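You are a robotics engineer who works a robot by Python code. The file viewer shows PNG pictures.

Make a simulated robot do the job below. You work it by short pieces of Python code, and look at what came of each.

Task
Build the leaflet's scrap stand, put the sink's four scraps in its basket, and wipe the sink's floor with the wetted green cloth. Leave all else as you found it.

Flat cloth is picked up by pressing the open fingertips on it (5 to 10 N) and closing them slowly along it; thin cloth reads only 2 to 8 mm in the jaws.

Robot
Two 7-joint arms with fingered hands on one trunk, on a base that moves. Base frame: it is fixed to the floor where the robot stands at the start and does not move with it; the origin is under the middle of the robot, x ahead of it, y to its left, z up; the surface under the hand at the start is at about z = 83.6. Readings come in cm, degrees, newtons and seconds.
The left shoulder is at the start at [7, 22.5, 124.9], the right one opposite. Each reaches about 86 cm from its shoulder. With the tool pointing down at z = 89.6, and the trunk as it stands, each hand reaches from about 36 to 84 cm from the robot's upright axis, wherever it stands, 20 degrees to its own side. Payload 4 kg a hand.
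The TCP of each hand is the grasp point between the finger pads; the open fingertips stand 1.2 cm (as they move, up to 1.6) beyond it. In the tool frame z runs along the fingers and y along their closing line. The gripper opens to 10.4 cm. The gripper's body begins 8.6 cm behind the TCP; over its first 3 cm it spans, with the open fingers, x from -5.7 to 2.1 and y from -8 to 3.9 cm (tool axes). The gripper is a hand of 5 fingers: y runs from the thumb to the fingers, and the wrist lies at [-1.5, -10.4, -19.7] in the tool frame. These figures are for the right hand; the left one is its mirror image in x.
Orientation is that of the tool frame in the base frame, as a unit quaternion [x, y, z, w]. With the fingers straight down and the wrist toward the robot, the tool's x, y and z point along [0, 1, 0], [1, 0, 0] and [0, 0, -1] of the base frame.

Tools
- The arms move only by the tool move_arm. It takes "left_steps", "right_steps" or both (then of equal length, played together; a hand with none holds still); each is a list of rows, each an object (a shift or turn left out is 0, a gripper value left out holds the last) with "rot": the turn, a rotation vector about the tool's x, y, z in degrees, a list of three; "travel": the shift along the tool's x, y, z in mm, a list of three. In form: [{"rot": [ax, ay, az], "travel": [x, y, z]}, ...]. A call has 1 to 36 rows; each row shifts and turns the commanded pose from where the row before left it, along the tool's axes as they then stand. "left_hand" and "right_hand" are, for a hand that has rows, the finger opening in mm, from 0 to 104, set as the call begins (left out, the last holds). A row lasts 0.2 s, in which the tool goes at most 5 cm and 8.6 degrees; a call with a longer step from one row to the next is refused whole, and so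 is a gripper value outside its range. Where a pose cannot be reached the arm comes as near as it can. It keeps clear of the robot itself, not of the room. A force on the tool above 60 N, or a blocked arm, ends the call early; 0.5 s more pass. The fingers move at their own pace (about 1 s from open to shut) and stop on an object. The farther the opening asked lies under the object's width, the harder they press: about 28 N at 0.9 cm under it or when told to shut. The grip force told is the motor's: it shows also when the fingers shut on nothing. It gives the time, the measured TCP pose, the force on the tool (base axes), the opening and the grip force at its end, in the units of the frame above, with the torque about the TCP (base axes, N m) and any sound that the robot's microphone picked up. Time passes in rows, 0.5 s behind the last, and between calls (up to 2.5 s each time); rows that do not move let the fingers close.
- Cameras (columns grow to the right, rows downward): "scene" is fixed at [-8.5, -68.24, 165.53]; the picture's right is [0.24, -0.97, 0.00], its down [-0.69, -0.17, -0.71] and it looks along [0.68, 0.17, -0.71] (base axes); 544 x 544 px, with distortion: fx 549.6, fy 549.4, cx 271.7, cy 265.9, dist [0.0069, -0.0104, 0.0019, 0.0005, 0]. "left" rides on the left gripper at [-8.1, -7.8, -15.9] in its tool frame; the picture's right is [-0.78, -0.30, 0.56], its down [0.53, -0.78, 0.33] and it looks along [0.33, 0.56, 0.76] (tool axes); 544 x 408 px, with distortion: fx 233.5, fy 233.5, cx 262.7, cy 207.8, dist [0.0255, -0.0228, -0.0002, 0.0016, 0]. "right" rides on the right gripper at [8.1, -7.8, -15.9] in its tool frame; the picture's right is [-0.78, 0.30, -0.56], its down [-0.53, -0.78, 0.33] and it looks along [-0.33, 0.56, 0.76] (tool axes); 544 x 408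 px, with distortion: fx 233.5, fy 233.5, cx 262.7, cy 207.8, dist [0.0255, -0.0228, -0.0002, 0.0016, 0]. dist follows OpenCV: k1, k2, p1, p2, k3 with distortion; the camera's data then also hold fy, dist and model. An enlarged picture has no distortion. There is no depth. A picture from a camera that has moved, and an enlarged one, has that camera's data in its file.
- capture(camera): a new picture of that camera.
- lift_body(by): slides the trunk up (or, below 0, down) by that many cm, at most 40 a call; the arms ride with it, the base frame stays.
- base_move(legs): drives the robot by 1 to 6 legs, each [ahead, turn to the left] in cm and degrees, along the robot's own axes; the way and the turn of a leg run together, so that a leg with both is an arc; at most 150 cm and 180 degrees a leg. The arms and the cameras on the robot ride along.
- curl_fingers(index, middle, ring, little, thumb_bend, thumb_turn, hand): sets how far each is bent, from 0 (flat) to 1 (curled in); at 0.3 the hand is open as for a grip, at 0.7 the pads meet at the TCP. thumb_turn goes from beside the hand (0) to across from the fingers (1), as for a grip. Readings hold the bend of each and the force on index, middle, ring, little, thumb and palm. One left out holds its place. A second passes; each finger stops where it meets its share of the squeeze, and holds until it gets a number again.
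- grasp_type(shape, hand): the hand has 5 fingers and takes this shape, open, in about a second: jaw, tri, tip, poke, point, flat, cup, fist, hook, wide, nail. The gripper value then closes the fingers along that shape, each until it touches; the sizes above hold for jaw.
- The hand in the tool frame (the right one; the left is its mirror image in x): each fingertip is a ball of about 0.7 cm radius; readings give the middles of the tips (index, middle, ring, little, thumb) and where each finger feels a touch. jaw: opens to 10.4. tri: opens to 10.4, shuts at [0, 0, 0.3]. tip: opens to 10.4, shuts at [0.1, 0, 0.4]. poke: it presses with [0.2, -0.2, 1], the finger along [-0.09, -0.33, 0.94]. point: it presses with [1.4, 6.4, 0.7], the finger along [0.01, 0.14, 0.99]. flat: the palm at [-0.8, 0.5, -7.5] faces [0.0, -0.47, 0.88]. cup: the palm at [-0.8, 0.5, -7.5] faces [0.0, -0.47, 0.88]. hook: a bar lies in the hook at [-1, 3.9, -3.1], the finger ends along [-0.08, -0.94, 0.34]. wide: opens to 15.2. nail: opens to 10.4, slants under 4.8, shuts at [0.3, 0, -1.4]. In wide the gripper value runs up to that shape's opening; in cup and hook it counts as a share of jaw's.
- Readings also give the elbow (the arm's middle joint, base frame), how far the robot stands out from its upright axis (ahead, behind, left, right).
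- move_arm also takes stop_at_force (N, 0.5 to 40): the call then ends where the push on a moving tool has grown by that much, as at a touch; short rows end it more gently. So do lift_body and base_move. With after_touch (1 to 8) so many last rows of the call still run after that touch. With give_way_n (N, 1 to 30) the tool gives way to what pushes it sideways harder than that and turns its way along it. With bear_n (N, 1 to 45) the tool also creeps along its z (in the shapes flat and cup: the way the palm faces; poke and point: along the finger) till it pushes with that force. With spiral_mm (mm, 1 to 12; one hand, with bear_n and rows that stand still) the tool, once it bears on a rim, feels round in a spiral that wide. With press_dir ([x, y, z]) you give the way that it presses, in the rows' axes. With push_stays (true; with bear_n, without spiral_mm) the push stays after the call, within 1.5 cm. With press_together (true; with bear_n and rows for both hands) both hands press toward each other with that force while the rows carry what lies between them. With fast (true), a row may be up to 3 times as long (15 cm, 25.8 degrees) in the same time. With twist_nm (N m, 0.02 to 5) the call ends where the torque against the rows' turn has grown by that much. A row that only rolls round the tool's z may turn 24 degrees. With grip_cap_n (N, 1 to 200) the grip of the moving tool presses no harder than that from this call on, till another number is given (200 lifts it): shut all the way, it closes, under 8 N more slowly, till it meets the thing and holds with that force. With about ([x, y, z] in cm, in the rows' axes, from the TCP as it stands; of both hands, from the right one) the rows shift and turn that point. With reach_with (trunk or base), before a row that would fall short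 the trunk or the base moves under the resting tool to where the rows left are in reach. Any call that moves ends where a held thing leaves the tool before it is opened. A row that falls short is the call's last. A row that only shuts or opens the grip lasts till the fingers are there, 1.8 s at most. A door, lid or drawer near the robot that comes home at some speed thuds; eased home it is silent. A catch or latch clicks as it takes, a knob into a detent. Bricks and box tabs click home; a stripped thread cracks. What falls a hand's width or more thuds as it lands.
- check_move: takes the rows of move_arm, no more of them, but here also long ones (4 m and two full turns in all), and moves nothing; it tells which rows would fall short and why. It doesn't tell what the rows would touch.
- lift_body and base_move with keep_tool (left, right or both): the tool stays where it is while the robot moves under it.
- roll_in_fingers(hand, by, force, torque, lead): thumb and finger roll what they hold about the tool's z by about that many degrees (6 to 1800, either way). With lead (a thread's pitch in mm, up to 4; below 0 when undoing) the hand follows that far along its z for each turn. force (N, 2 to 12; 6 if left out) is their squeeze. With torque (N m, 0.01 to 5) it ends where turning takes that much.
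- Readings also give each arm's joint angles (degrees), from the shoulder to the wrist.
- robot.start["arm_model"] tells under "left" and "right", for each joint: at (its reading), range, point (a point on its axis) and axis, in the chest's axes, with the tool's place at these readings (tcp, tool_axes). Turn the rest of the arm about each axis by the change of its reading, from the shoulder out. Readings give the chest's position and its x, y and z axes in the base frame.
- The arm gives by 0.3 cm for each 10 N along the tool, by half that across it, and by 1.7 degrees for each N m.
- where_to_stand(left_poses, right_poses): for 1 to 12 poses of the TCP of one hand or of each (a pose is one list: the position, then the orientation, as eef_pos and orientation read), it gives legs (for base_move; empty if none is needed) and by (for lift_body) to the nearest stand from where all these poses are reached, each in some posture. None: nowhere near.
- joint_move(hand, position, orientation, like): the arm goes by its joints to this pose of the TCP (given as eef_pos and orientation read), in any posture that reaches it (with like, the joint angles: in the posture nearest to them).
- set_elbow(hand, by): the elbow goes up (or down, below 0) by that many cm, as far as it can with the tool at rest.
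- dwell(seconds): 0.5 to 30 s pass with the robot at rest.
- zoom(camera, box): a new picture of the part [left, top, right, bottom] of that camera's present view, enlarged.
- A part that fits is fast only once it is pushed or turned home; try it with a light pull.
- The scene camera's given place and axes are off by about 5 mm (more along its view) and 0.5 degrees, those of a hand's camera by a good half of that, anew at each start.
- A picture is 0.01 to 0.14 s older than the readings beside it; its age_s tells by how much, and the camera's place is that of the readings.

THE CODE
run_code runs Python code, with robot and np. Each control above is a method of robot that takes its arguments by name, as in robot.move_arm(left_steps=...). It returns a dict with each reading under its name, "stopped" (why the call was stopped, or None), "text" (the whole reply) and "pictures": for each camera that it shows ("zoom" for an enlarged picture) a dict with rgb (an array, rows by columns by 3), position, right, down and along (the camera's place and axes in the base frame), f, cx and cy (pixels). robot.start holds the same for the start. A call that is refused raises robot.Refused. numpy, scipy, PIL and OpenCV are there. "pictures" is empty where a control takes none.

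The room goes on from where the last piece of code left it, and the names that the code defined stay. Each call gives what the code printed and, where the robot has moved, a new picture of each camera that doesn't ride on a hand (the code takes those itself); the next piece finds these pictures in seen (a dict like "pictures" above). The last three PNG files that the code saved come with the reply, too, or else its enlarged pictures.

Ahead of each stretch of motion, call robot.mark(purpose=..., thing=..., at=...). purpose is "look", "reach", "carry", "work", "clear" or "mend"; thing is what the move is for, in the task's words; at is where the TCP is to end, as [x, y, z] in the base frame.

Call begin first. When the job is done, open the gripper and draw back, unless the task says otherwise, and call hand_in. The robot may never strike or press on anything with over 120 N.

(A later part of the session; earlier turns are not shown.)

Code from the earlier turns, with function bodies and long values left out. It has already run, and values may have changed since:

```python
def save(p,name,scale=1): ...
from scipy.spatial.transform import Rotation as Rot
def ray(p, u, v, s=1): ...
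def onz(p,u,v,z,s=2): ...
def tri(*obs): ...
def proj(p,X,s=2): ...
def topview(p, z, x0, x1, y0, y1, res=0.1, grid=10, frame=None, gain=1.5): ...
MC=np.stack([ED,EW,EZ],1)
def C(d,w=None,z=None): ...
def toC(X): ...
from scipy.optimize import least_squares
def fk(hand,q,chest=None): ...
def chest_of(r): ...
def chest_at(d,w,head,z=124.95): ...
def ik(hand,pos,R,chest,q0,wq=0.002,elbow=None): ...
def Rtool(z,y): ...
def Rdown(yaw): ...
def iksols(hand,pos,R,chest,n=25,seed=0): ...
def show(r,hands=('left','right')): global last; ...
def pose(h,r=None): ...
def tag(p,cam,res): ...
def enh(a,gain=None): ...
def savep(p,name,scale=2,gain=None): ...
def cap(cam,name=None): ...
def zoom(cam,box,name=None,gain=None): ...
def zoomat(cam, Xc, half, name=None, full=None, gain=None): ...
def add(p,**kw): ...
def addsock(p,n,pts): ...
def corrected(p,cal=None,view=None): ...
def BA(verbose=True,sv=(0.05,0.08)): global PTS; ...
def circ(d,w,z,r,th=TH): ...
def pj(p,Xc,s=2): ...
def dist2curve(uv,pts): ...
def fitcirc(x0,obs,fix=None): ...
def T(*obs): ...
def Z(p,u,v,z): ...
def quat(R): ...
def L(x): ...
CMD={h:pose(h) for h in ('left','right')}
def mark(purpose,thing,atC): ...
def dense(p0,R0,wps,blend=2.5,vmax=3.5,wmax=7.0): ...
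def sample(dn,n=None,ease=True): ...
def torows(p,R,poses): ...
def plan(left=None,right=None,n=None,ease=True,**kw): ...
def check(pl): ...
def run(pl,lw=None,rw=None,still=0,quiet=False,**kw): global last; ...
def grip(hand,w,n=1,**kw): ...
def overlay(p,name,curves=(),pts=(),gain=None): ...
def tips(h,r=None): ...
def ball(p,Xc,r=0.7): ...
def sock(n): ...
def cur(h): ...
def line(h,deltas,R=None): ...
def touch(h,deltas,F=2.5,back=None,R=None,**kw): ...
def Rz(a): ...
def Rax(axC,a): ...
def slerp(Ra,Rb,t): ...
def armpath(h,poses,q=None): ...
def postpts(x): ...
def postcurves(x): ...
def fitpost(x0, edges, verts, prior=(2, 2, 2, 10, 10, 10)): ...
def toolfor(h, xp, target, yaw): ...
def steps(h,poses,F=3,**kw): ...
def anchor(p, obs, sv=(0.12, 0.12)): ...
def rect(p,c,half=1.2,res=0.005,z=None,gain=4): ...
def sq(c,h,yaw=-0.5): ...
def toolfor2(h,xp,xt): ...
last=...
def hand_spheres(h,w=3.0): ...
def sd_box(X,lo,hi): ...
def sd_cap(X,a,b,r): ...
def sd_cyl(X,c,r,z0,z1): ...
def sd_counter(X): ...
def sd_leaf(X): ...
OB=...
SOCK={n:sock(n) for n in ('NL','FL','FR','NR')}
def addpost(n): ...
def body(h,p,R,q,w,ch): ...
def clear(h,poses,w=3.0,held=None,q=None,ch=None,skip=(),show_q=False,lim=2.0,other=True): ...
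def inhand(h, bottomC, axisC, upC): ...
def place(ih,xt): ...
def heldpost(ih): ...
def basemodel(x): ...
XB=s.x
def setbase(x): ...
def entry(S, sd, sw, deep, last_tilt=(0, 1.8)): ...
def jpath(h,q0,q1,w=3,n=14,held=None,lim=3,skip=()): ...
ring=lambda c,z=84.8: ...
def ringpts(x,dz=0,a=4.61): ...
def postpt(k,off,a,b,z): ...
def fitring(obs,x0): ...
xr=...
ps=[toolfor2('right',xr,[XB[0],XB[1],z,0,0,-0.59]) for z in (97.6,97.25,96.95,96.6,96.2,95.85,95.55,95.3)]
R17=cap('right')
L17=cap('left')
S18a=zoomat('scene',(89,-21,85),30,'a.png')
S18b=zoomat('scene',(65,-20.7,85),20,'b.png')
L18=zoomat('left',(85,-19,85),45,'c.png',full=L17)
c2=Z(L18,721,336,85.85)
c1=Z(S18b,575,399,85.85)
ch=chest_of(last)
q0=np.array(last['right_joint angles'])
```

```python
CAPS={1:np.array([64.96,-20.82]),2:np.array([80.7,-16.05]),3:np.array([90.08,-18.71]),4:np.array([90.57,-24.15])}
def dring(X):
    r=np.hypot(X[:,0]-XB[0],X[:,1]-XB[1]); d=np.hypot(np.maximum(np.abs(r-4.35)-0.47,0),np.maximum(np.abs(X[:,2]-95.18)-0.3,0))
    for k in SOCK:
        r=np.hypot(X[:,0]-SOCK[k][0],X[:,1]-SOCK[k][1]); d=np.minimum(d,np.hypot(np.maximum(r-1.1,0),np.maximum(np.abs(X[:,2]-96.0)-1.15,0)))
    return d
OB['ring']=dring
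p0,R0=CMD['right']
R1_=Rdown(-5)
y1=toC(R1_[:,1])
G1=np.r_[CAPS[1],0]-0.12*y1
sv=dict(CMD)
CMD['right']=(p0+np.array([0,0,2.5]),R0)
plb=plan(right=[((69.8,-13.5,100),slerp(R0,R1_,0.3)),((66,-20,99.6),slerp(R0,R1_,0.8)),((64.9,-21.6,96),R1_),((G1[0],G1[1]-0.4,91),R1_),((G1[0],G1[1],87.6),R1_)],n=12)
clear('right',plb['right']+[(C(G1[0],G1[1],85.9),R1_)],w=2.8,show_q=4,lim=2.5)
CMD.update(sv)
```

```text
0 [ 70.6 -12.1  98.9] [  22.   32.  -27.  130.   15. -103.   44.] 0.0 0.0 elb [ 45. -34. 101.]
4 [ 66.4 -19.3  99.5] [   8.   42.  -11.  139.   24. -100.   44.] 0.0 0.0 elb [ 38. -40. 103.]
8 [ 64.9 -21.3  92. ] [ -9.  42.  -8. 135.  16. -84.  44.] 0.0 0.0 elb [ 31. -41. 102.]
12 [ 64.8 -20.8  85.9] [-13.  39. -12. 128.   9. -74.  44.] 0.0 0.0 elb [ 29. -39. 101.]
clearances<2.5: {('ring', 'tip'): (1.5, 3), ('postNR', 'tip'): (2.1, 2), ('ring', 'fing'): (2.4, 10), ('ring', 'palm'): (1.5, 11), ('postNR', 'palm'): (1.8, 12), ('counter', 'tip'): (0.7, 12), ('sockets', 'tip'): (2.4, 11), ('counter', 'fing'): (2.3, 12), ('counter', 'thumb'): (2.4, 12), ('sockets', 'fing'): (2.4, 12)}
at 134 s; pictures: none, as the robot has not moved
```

```python
mark('clear','ring',toC(p0)+np.array([0,0,2.5]))
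r=run(line('right',[(0,0,0),(0,0,0),(0,0,0.3),(0,0,0.9),(0,0,1.3)]),rw=104)
mark('reach','cap',(G1[0],G1[1],85.9))
plb=plan(right=[((69.8,-13.5,100),slerp(R0,R1_,0.3)),((66,-20,99.6),slerp(R0,R1_,0.8)),((64.9,-21.6,96),R1_),((G1[0],G1[1]-0.4,91),R1_),((G1[0],G1[1],87.6),R1_)],n=12)
r=run(plb,rw=28)
print(tips('right'))
def capc(c,z0=84.15): return [circ(c[0],c[1],z0,0.9),circ(c[0],c[1],z0+1.4,0.9),circ(c[0],c[1],z0+1.7,0.6)]
R19=cap('right')
R19z=zoomat('right',(*CAPS[1],86),45,full=R19)
overlay(R19z,'a.png',capc(CAPS[1]),tips('right'))
L19=zoomat('left',(XB[0],XB[1],95.5),70,'b.png',full=L17)
```

```text
t 140.7 stopped None base [16.76, -13.59, -38.7] chest [17.1, -13.05, 127.05]
right C [ 70.74 -11.65  98.61] y [ 1.   -0.01  0.02] z [ 0.02 -0.04 -1.  ] F [-0.14  0.42 -0.2 ] T [ 0.03 -0.03  0.01] w 9.64 g 0.1 ff [0.1, 0.0, 0.0, 0.0, 0.0, 0.0]
   q [21.9, 31.2, -27.6, 129.2, 13.8, -102.6, 43.4] elbow [ 44.75 -33.3  101.16]
   >> left_touch: [[-0.85, 4.46, -0.33], [0.9, 4.42, 0.23], -, -, [0.07, -4.66, -0.23]]
   >> right joints allow a turn about the tool's z of: [20.0, -240.0]
   err [-0.11 -0.05  0.06] [-0.   -0.27  0.27] rows 5
t 143.5 stopped None base [16.76, -13.59, -38.7] chest [17.07, -13.04, 127.02]
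right C [ 64.57 -20.61  87.48] y [ 1.   -0.09  0.  ] z [ 0.  0. -1.] F [-0.64  0.35 -0.1 ] T [ 0.01 -0.01  0.  ] w 2.66 g 0.0 ff [0.0, 0.1, 0.0, 0.1, 0.0, 0.0]
   q [-11.9, 40.4, -11.8, 130.0, 10.5, -76.3, 45.1] elbow [ 29.61 -40.22 101.63]
   >> left_touch: [[-0.85, 4.38, -0.32], [0.84, 4.32, 0.32], -, -, [0.13, -4.67, -0.26]]
   >> right joints allow a turn about the tool's z of: [80.0, -240.0]
   err [-0.27  0.2  -0.12] [ 0.21 -0.1  -0.01] rows 12
[[ 66.76 -19.94  87.14]
 [ 66.6  -21.71  87.15]
 [ 63.59 -23.    92.97]
 [ 63.4  -24.15  93.68]
 [ 62.43 -20.37  87.19]]
at 144 s; pictures: scene, a.png, b.png
```

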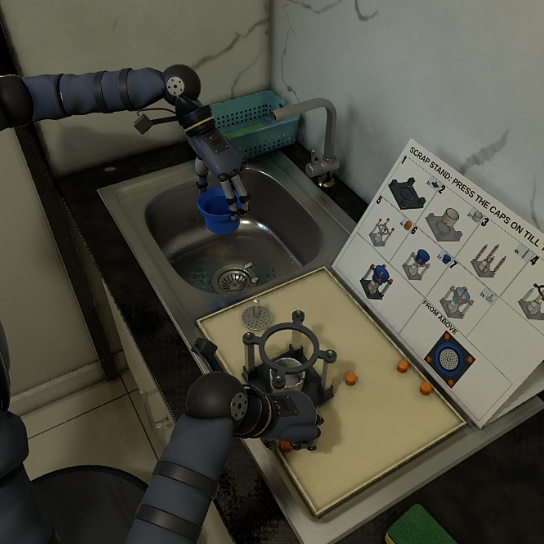

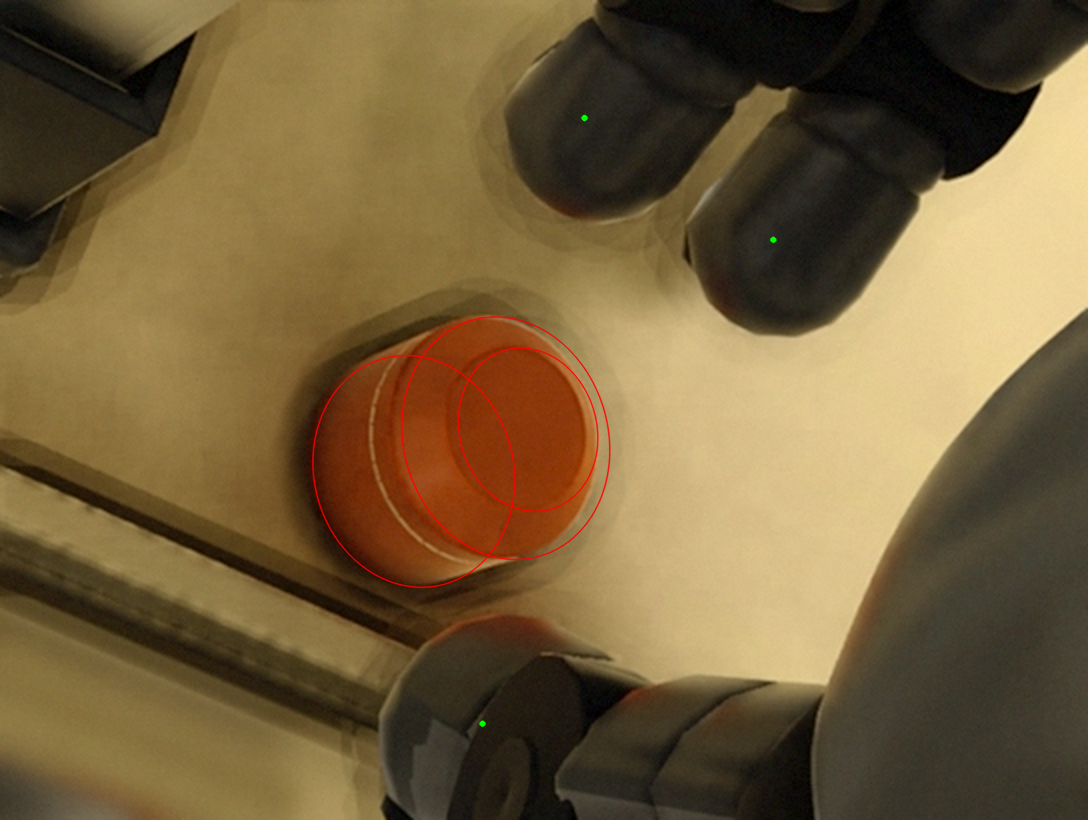

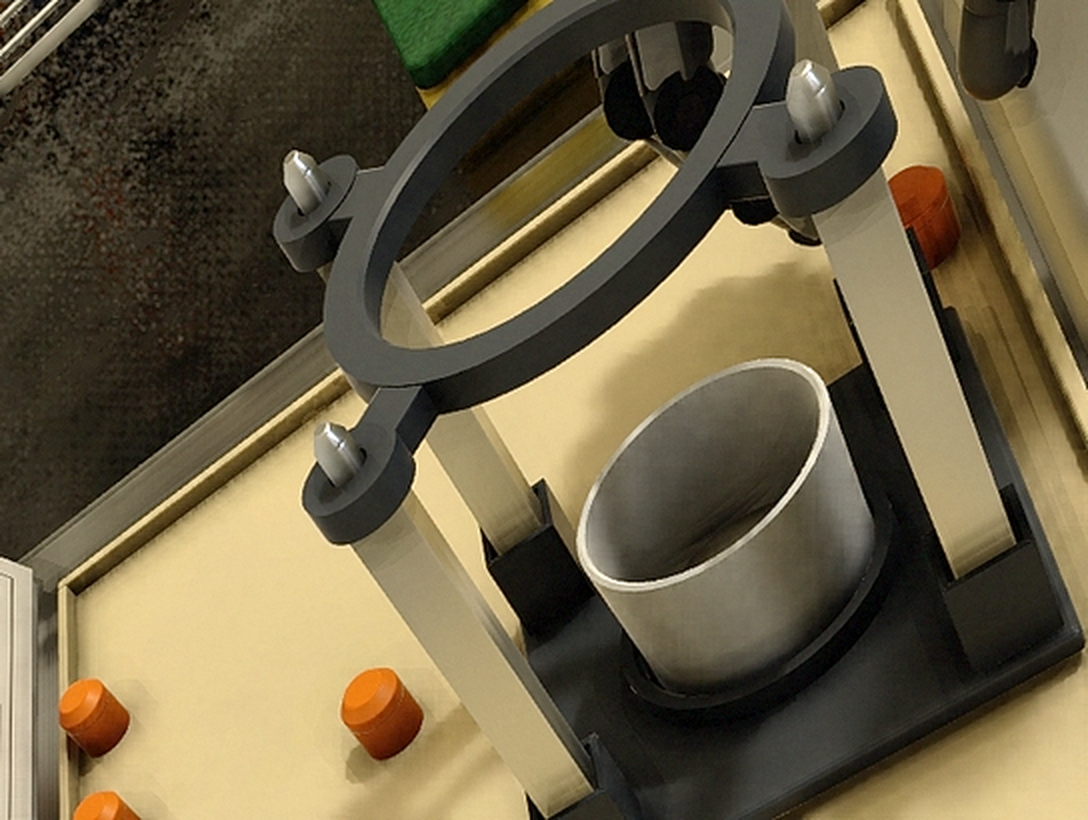

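```python
r=touch('right',[(0.2,-0.13,-0.7),(0.03,-0.02,-0.6),(0,0,-0.35)],F=2.5)
print(tips('right'))
if not r['stopped']:
    r=grip('right',0,n=4,grip_cap_n=10)
    print(tips('right'))
R20=cap('right')
R20z=zoomat('right',(*CAPS[1],86),45,full=R20)
overlay(R20z,'a.png',capc(CAPS[1]),tips('right'))
S20=zoomat('scene',(*CAPS[1],86),25,'b.png')
```

```text
t 144.6 stopped None base [16.76, -13.59, -38.7] chest [17.07, -13.05, 127.02]
right C [ 65.11 -20.83  85.9 ] y [ 1.   -0.09  0.  ] z [ 0.  0. -1.] F [-0.35  0.21  0.  ] T [ 0.01 -0.01  0.  ] w 2.66 g 0.1 ff [0.0, 0.0, 0.1, 0.1, 0.0, 0.1]
   q [-12.2, 39.6, -12.5, 127.2, 9.3, -73.3, 44.8] elbow [ 29.61 -39.64 101.4 ]
   >> left_touch: [[-0.68, 4.4, -0.33], [0.81, 4.43, 0.3], -, -, [0.05, -4.74, -0.24]]
   >> right joints allow a turn about the tool's z of: [90.0, -240.0]
   cmd [ 65.07 -20.96  85.95]
[[ 67.31 -20.16  85.56]
 [ 67.14 -21.93  85.57]
 [ 64.12 -23.21  91.39]
 [ 63.94 -24.36  92.1 ]
 [ 62.97 -20.59  85.6 ]]
t 146.5 stopped None base [16.76, -13.59, -38.7] chest [17.06, -13.02, 127.02]
right C [ 64.97 -20.86  85.94] y [ 1.   -0.09  0.  ] z [ 0.  0. -1.] F [-0.99 -0.28  1.8 ] T [-0.01  0.02  0.02] w 0.97 g 9.2 ff [3.9, 3.0, 0.0, 0.0, 7.6, 0.0]
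   q [-12.3, 39.7, -12.4, 127.4, 9.4, -73.5, 44.8] elbow [ 29.61 -39.64 101.4 ]
   >> left_touch: [[-0.78, 4.36, -0.28], [0.76, 4.42, 0.29], -, -, [0.12, -4.69, -0.2]]
   >> right_touch: [[0.72, 0.77, 0.47], [-0.47, 0.7, 0.6], -, -, [0.04, -0.93, 0.59]]
   >> right joints allow a turn about the tool's z of: [90.0, -240.0]
   err [-0.1   0.1  -0.01] [ 0.21 -0.1  -0.01] rows 4
[[ 66.38 -20.06  85.5 ]
 [ 65.89 -21.71  85.55]
 [ 64.07 -23.28  92.15]
 [ 63.93 -24.38  92.58]
 [ 63.68 -20.8   85.69]]
at 146 s; pictures: scene, a.png, b.png
```

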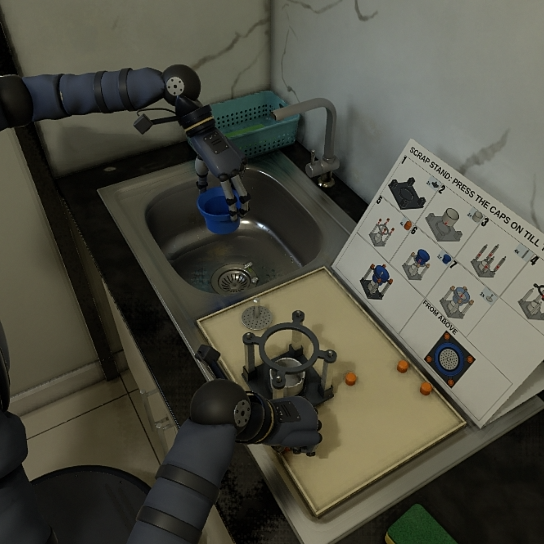

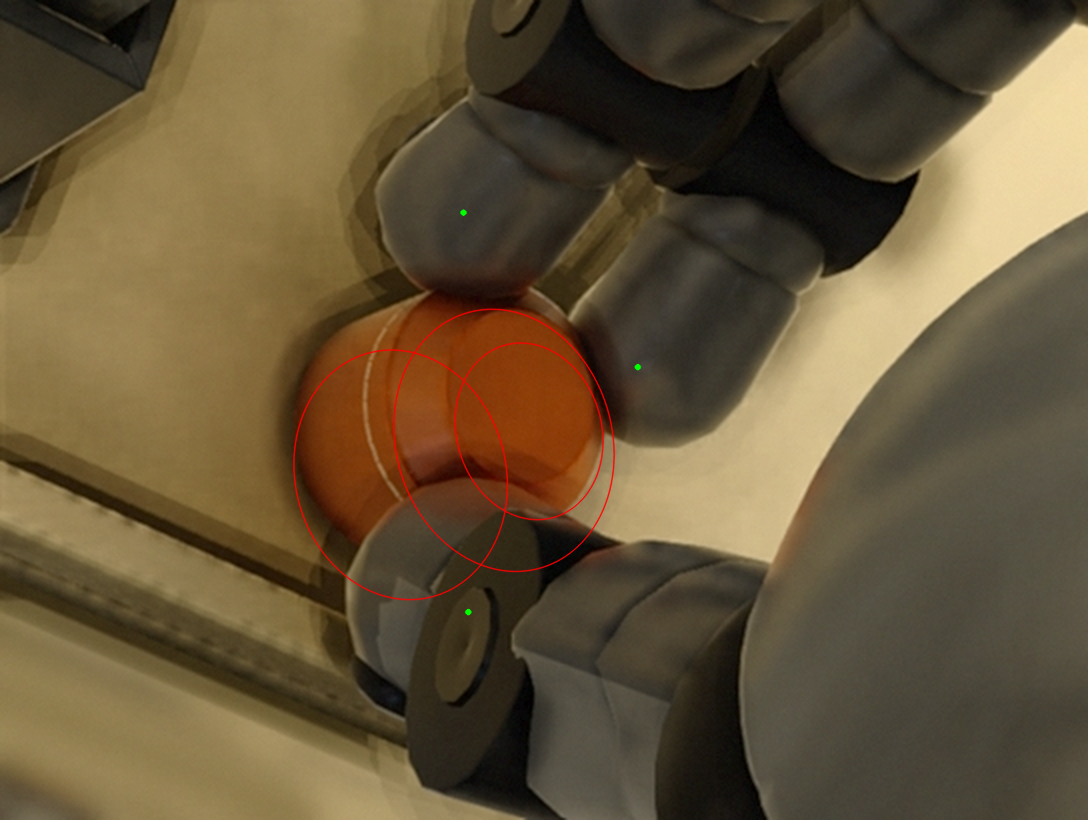

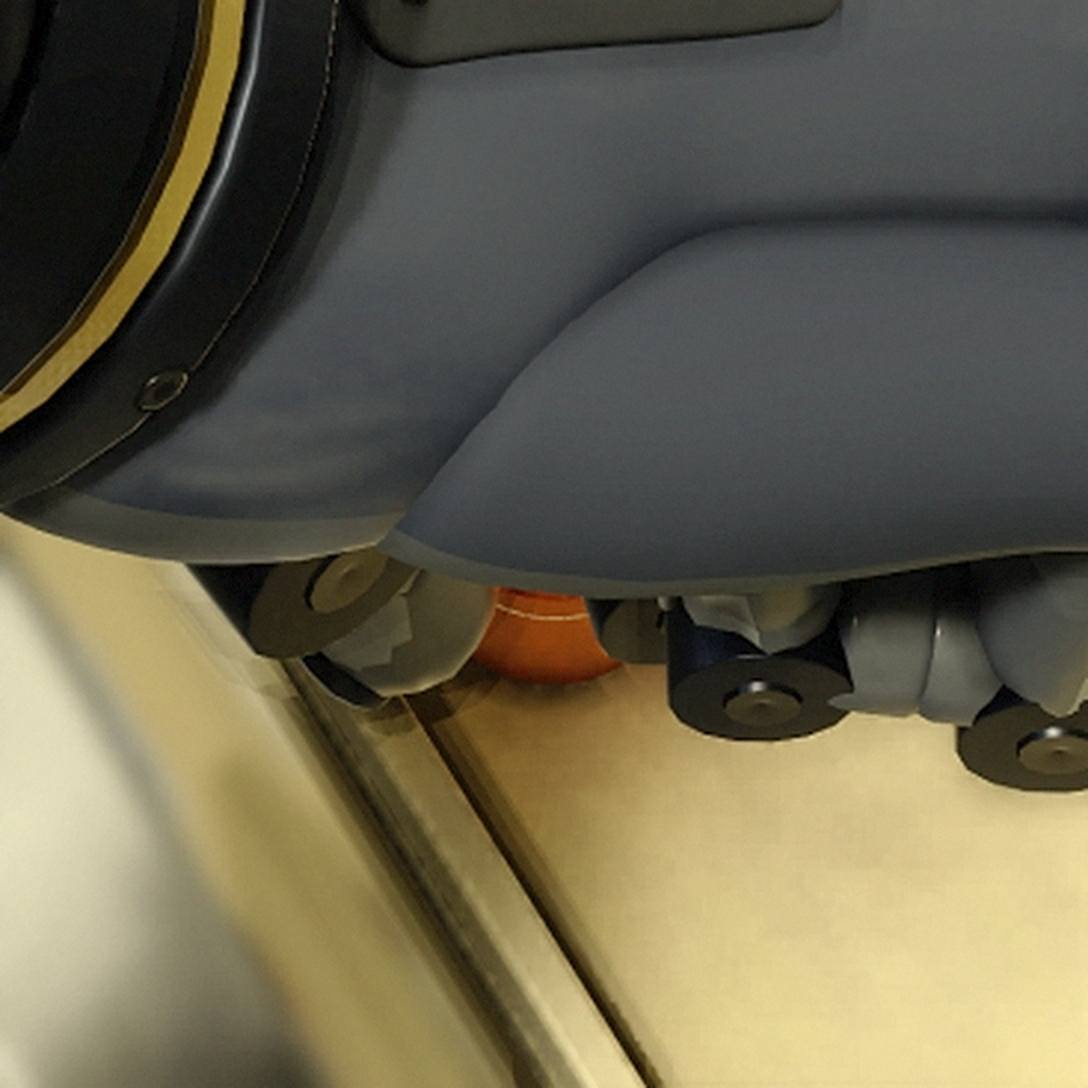

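```python
mark('carry','cap',(SOCK['NL'][0],SOCK['NL'][1],97.3))
r=run(line('right',[(0,0,0.3),(0,0,0.6),(0,-0.1,1.0)]))
print(tips('right'))
R21=cap('right')
R21z=zoomat('right',(*CAPS[1],87.9),45,'a.png',full=R21)
S21=zoomat('scene',(*CAPS[1],87),25,'b.png')
L21=zoomat('left',(*CAPS[1],87),35,'c.png',full=L17)
```

```text
t 147.6 stopped None base [16.76, -13.59, -38.7] chest [17.07, -13.06, 127.01]
right C [ 64.83 -20.92  87.8 ] y [ 1.   -0.09  0.  ] z [ 0.  0. -1.] F [0.21 0.07 0.3 ] T [ 0.01 -0.01  0.  ] w 0.85 g 4.8 ff [4.1, 2.9, 0.1, 0.0, 3.7, 0.1]
   q [-11.6, 40.6, -11.1, 130.0, 11.3, -76.6, 44.7] elbow [ 30.24 -40.11 101.89]
   >> left_touch: [[-0.78, 4.45, -0.32], [0.83, 4.45, 0.27], -, -, [0.16, -4.66, -0.28]]
   >> right_touch: [[0.65, 0.93, 0.59], [-0.52, 0.69, 0.9], -, -, [-0.04, -0.66, 0.62]]
   >> right joints allow a turn about the tool's z of: [80.0, -240.0]
   err [-0.24  0.14 -0.05] [ 0.16 -0.2  -0.01] rows 3
[[ 66.24 -20.12  87.36]
 [ 65.59 -21.85  87.52]
 [ 64.16 -23.45  94.17]
 [ 63.99 -24.45  94.67]
 [ 63.52 -20.85  87.45]]
at 148 s; pictures: scene, a.png, b.png, c.png
```

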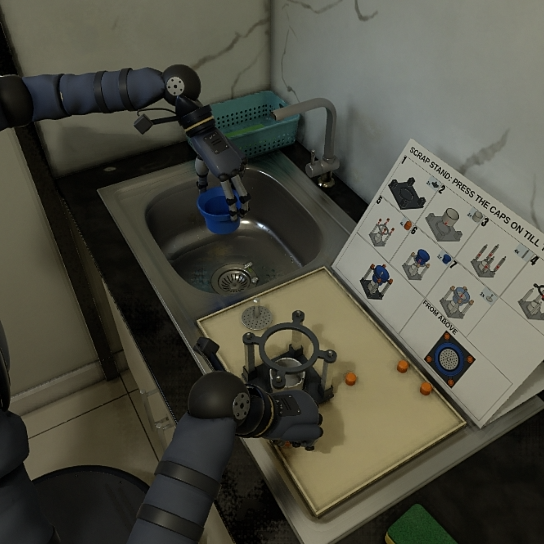

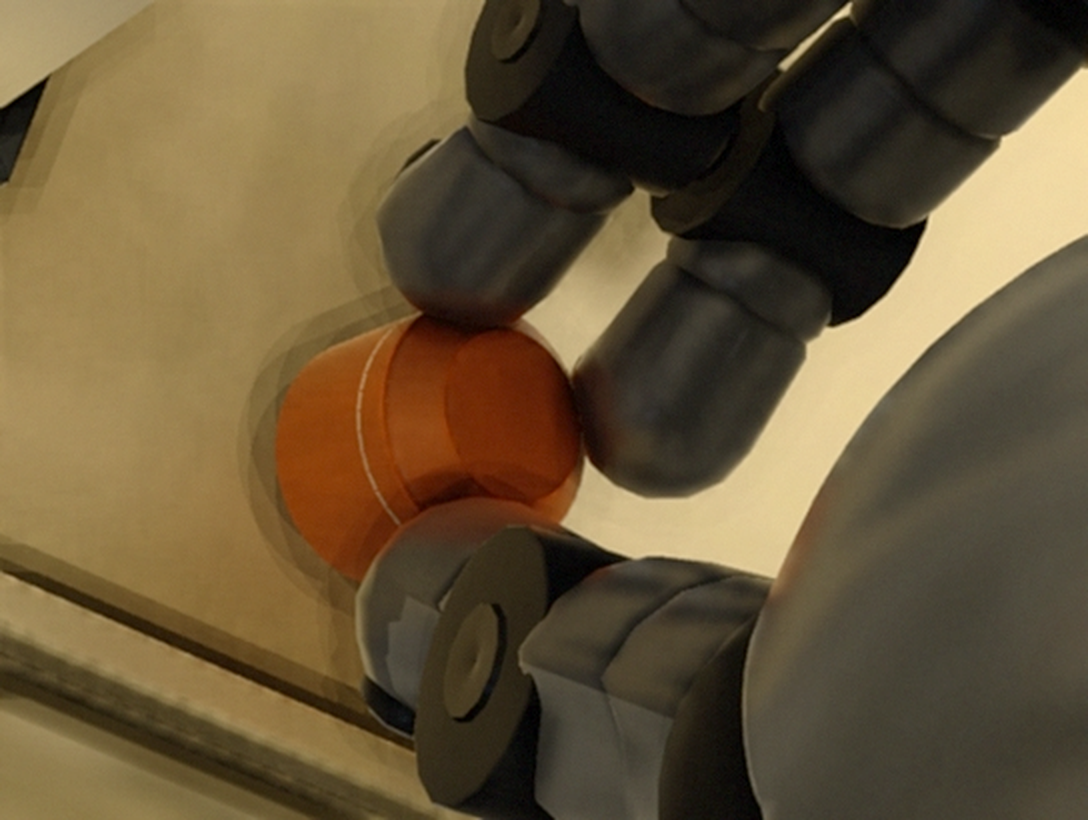

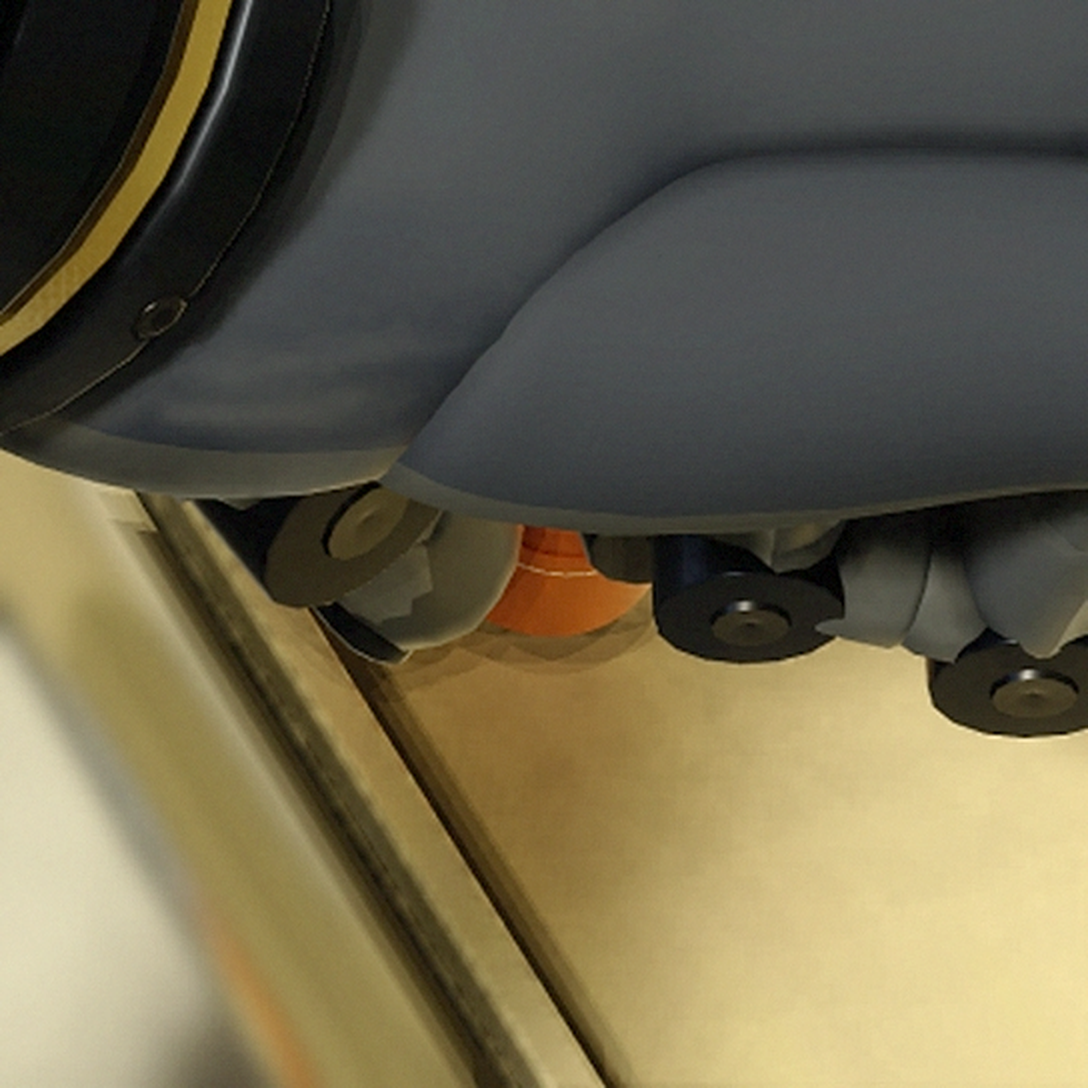

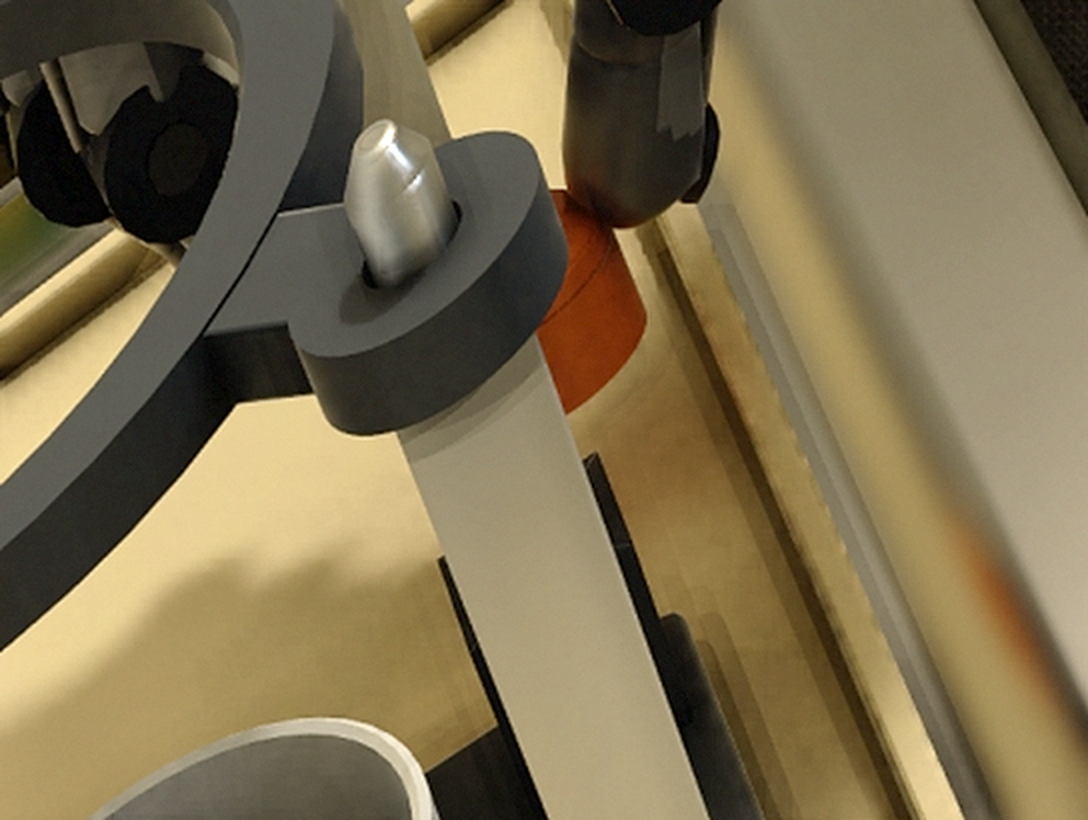

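```python
def capcurves(x,g):
    R=Rot.from_rotvec(np.radians([x[3],x[4],0])).as_matrix(); a=np.linspace(0,2*np.pi,181); o={}
    for k,(r_,z) in {'b':(0.9,0),'s':(0.9,g[0]),'e':(0.9,g[1]),'t':(0.6,g[2])}.items():
        o[k]=np.array(x[:3])+np.c_[r_*np.cos(a),r_*np.sin(a),z+0*a]@R.T
    return o
def fitcap(x0,obs,g=None,up=False):
    def f(y):
        x=y[:5]; gg=g if g is not None else y[5:]
        cv=capcurves(x,gg); e=[dist2curve(pj(p,cv[k]),np.array(pts,float)) for p,k,pts in obs]
        if up: e.append(x[3:5]*50)
        return np.concatenate(e)
    s=least_squares(f,np.r_[x0,[] if g is not None else [1.1,1.4,1.7]]); print(s.x.round(2),'maxres',np.abs(s.fun).max().round(1)); return s.x
xx=fitcap([64.96,-20.8,84.15,0,0],[(S18b,'b',[(415,560),(450,628),(510,667),(570,678),(640,663),(690,626),(722,565)]),(S18b,'s',[(435,515),(490,573),(575,596),(660,575),(715,518)]),(S18b,'e',[(440,500),(500,553),(577,572),(660,550),(712,497),(575,277)]),(S18b,'t',[(470,398),(575,299),(680,399),(577,498)]),
 (R19z,'b',[(345,380),(318,425),(313,470),(335,540),(385,580)]),(R19z,'s',[(390,362),(371,420),(382,480),(415,532),(460,558)]),(R19z,'t',[(447,415),(470,362),(510,348),(560,375),(586,440),(570,492),(525,510),(470,480)])],up=True)
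GC=xx[5:]
xc=fitcap([65,-20.9,85.8,0,0],[(R21z,'t',[(447,385),(460,345),(500,329),(545,350),(575,410),(578,450),(530,500),(480,480),(455,445)]),(R21z,'s',[(390,330),(365,370),(358,420),(370,475),(400,522)]),(R21z,'b',[(290,390),(277,440),(290,510),(325,560),(358,580)]),(S21,'b',[(490,622),(520,633),(560,636),(605,622),(640,598)]),(S21,'s',[(520,563),(555,574),(595,575)]),(L21,'b',[(646,320),(625,358),(595,392),(568,412)])],g=GC)
overlay(R21z,'a.png',list(capcurves(xc,GC).values()),tips('right'))
```

```text
[ 64.98 -20.8   84.14  -0.01   0.01   1.     1.3    1.59] maxres 3.9
[ 65.03 -20.71  85.87   5.83   5.27] maxres 4.0
at 148 s; pictures: a.png
```

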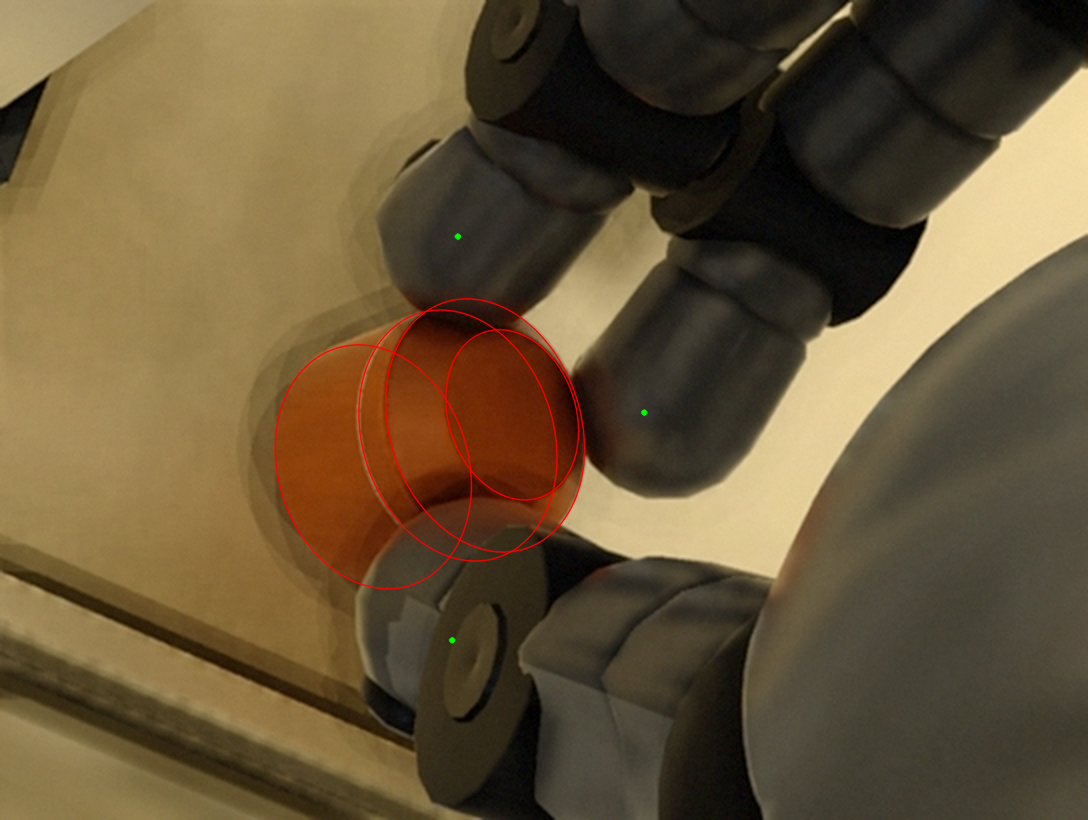

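```python
last=robot.dwell(seconds=2); show(last,('right',))
R22=cap('right')
R22z=zoomat('right',(*CAPS[1],87.9),45,full=R21)
overlay(R22z,'a.png',list(capcurves(xc,GC).values()),tips('right'))
```

```text
t 149.6 stopped None base [16.76, -13.59, -38.7] chest [17.07, -13.05, 127.02]
right C [ 65.03 -21.01  87.82] y [ 1.   -0.09  0.  ] z [ 0.  0. -1.] F [ 0.64  0.35 -0.4 ] T [ 0.02  0.01 -0.03] w 0.86 g 4.7 ff [3.7, 1.5, 0.0, 0.1, 3.8, 0.0]
   q [-11.4, 40.6, -11.1, 130.1, 11.4, -76.7, 44.6] elbow [ 30.24 -40.11 101.89]
   >> left_touch: [[-0.79, 4.45, -0.22], [0.77, 4.36, 0.24], -, -, [0.02, -4.65, -0.26]]
   >> right_touch: [[0.72, 0.87, 0.71], [-0.35, 0.63, 0.85], -, -, [0.08, -0.7, 0.64]]
at 150 s; pictures: scene, a.png
```

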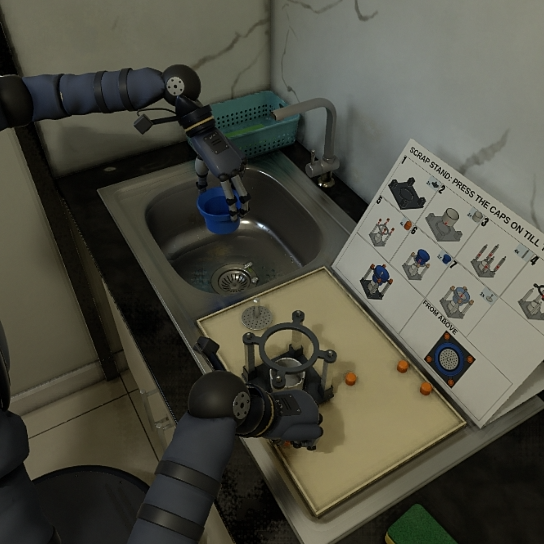

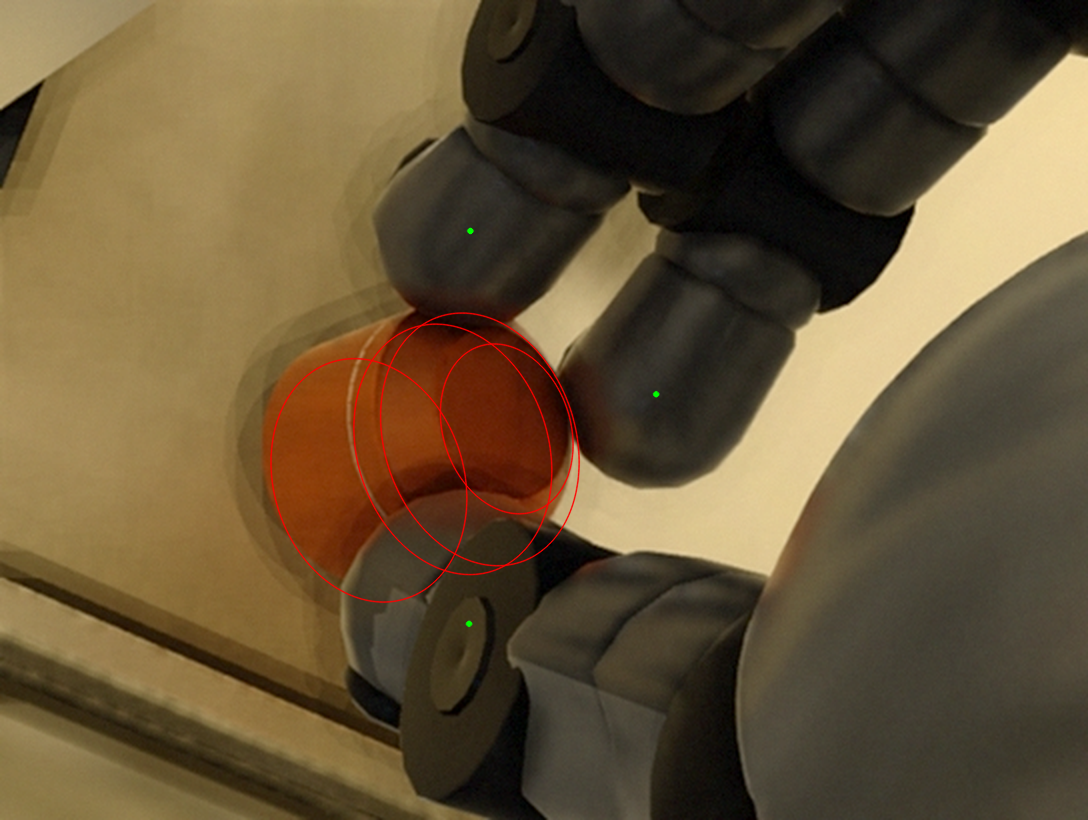

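```python
def capinhand(x,rd):
    # cap pose (C) and the tool reading of the same picture -> pose in the tool frame
    p,R=rd; Rc=MC@Rot.from_rotvec(np.radians([x[3],x[4],0])).as_matrix()
    return R.T@(C(x[:3])-p),R.T@Rc[:,2]
def toolforcap(ih,Pc,yaw):
    R=Rdown(yaw); a=R@ih[1]; v=np.cross(a,[0,0,1.]); R=Rot.from_rotvec(v/np.linalg.norm(v)*np.arcsin(np.linalg.norm(v))).as_matrix()@R
    return C(Pc)-R@ih[0],R
ih=capinhand(xc,(C(64.83,-20.92,87.8),pose('right')[1])); print(ih)
pt,Rt=toolforcap(ih,(SOCK['NL'][0],SOCK['NL'][1],97.2),10)
print(toC(pt),toC(Rt[:,2]))
p0,R0=CMD['right']; t_=toC(pt)
pl=plan(right=[((65.1,-21.4,93),R0),((65.2,-21,98.5),R0),((65.5,-18,100.6),slerp(R0,Rt,0.3)),((t_[0],-10,100.6),slerp(R0,Rt,0.85)),(t_,Rt)],n=14)
clear('right',pl['right'],w=1.2,held=[[0,0,1.1,1.1]],show_q=4,lim=1.8)
r=run(pl)
R23=cap('right')
R23z=zoomat('right',(*SOCK['NL'][:2],97.5),45,'a.png',full=R23)
S23=zoomat('scene',(*SOCK['NL'][:2],97),25,'b.png')
L23=zoomat('left',(*SOCK['NL'][:2],97),35,'c.png',full=L17)
```

```text
(array([0.22, 0.18, 1.93]), array([-0.09,  0.1 , -0.99]))
[65.83 -6.95 99.12] [ 0.12 -0.07 -0.99]
0 [ 65.1 -21.1  88.5] [-11.  41. -11. 131.  12. -78.  44.] 0.0 0.0 elb [ 30. -40. 102.]
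4 [ 65.2 -21.1  96.7] [ -2.  44.  -6. 139.  22. -93.  45.] 0.0 0.0 elb [ 35. -41. 103.]
8 [ 65.6 -15.  100.6] [  13.   39.  -20.  142.   19. -103.   43.] 0.0 0.0 elb [ 41. -38. 102.]
12 [65.8 -7.4 99.3] [  20.   30.  -36.  139.    7. -104.   41.] 0.0 0.0 elb [ 44. -33. 100.]
13 [65.8 -7.  99.1] [  20.   29.  -37.  138.    6. -103.   41.] 0.0 0.0 elb [ 44. -32. 100.]
clearances<1.8: {('ring', 'palm'): (1.8, 0), ('ring', 'tip'): (0.8, 13), ('ring', 'held'): (-0.2, 13), ('postNR', 'held'): (1.8, 7), ('postNL', 'held'): (0.3, 13), ('postNL', 'tip'): (1.5, 13)}
t 152.1 stopped stopped in row 11 (right hand): the held thing left the tool; the commanded pose is now the measured one base [16.76, -13.59, -38.7] chest [16.88, -13.0, 127.05]
right C [ 65.46 -15.09 100.52] y [1.   0.05 0.06] z [ 0.06 -0.05 -1.  ] F [-0.21 -0.64  0.4 ] T [-0.   -0.01  0.03] w 0.0 g 4.4 ff [0.0, 0.0, 0.0, 0.0, 0.0, 0.1]
   q [13.3, 38.8, -20.1, 142.3, 18.4, -103.2, 42.6] elbow [ 40.84 -37.81 102.02]
   >> left_touch: [[-0.74, 4.35, -0.27], [0.8, 4.37, 0.23], -, -, [0.1, -4.75, -0.17]]
   >> right joints allow a turn about the tool's z of: [20.0, -250.0]
   >> heard: thud
   >> stopped in row 11 (right hand): the held thing left the tool; the commanded pose is now the measured one
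   err [-0.37 -8.14  1.4 ] [ 2.01  2.81 -7.3 ] rows 14
at 152 s; pictures: scene, a.png, b.png, c.png
```

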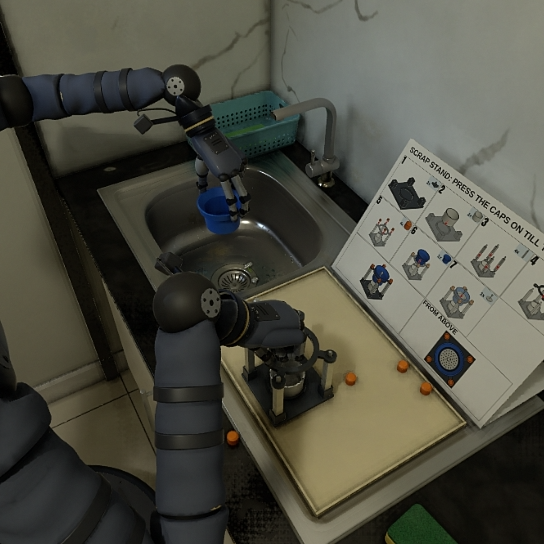

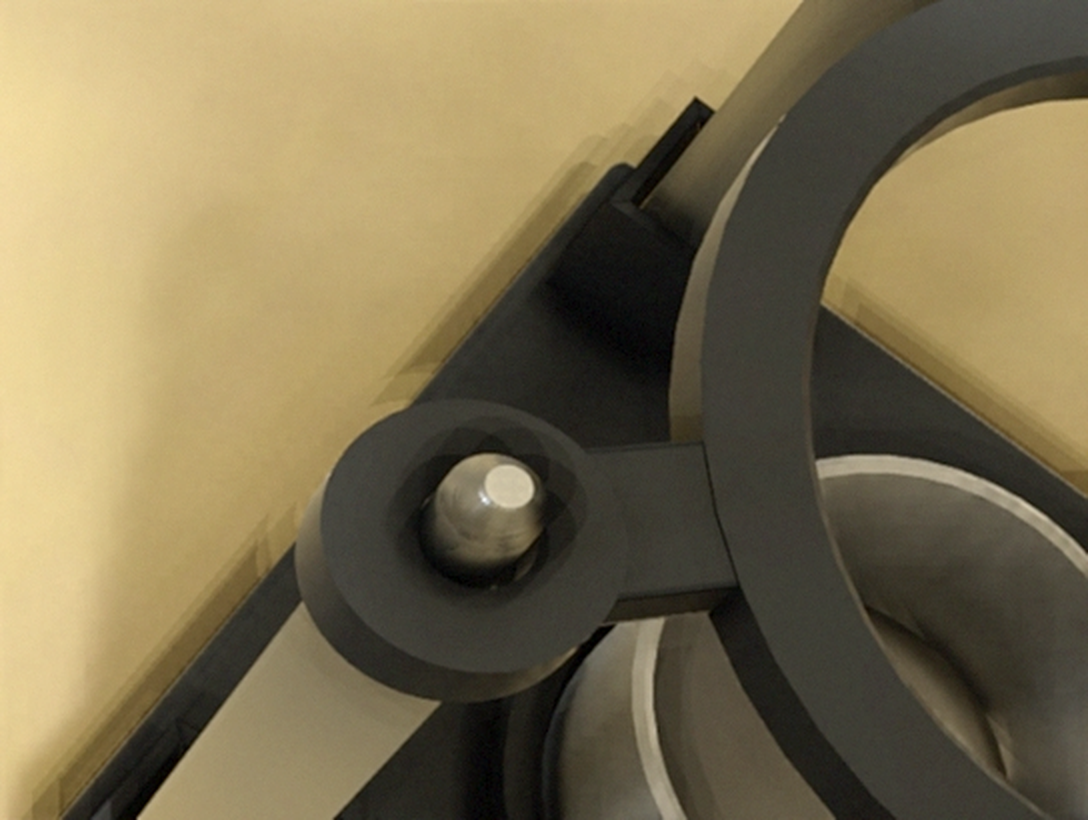

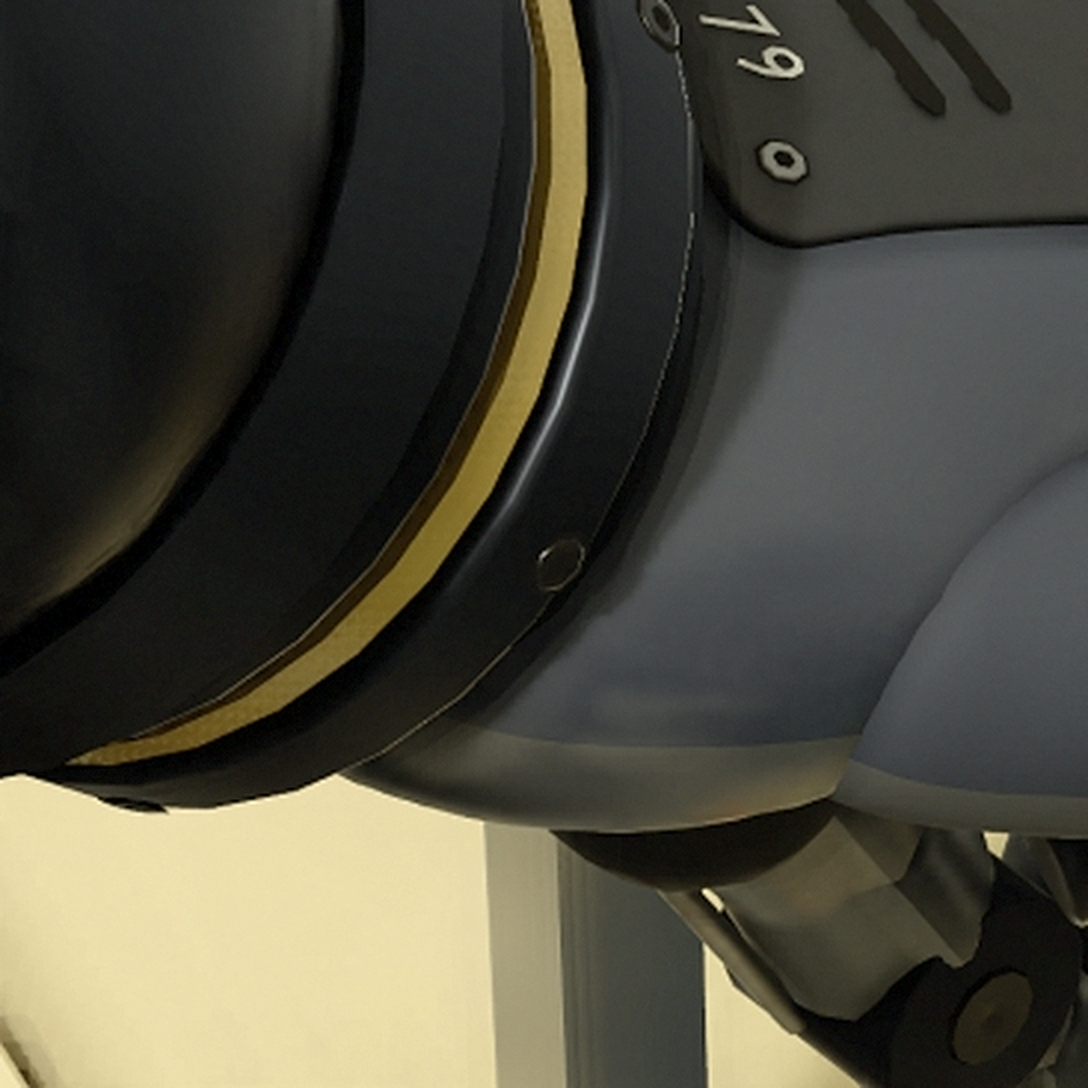

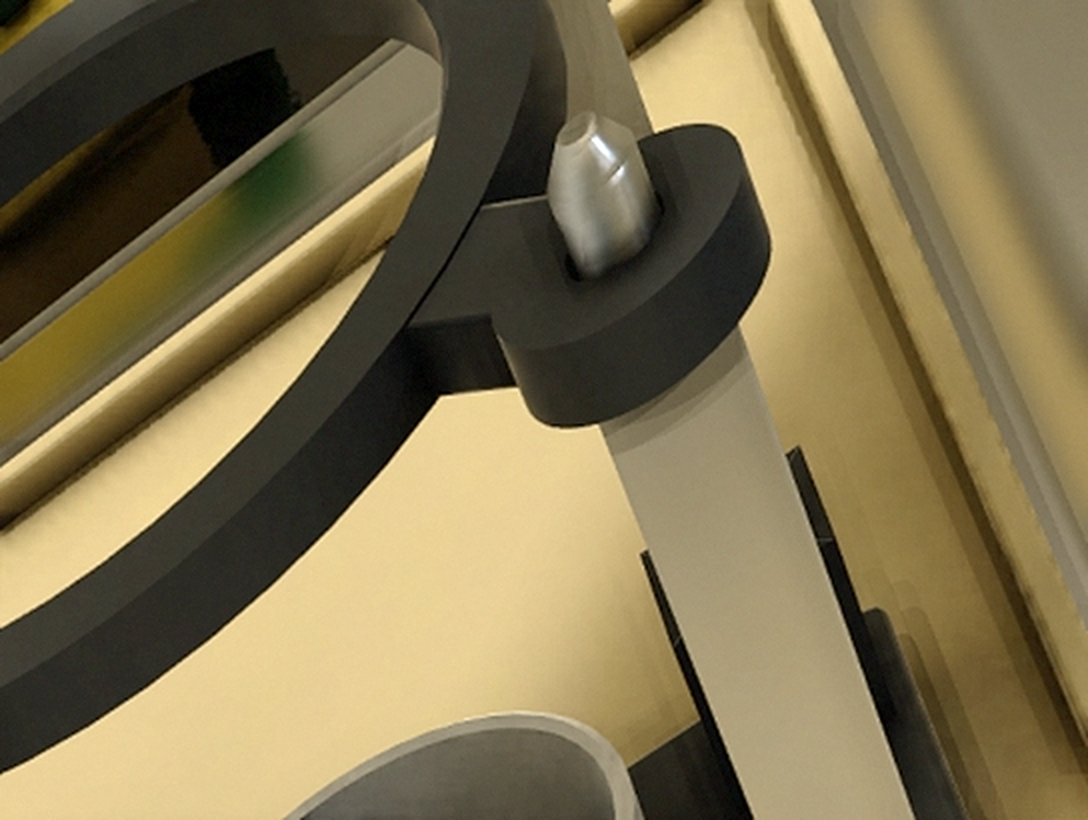

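```python
S24=zoom('scene',[208,413,256,461],'a.png',1.6)
X=Z(S24,544,544,84.6); print(X)
R24=cap('right'); savep(R24,'b.png')
R24z=zoomat('right',X,30,'c.png',full=R24)
```

```text
[ 58.2  -15.22  84.6 ]
at 152 s; pictures: a.png, b.png, c.png
```

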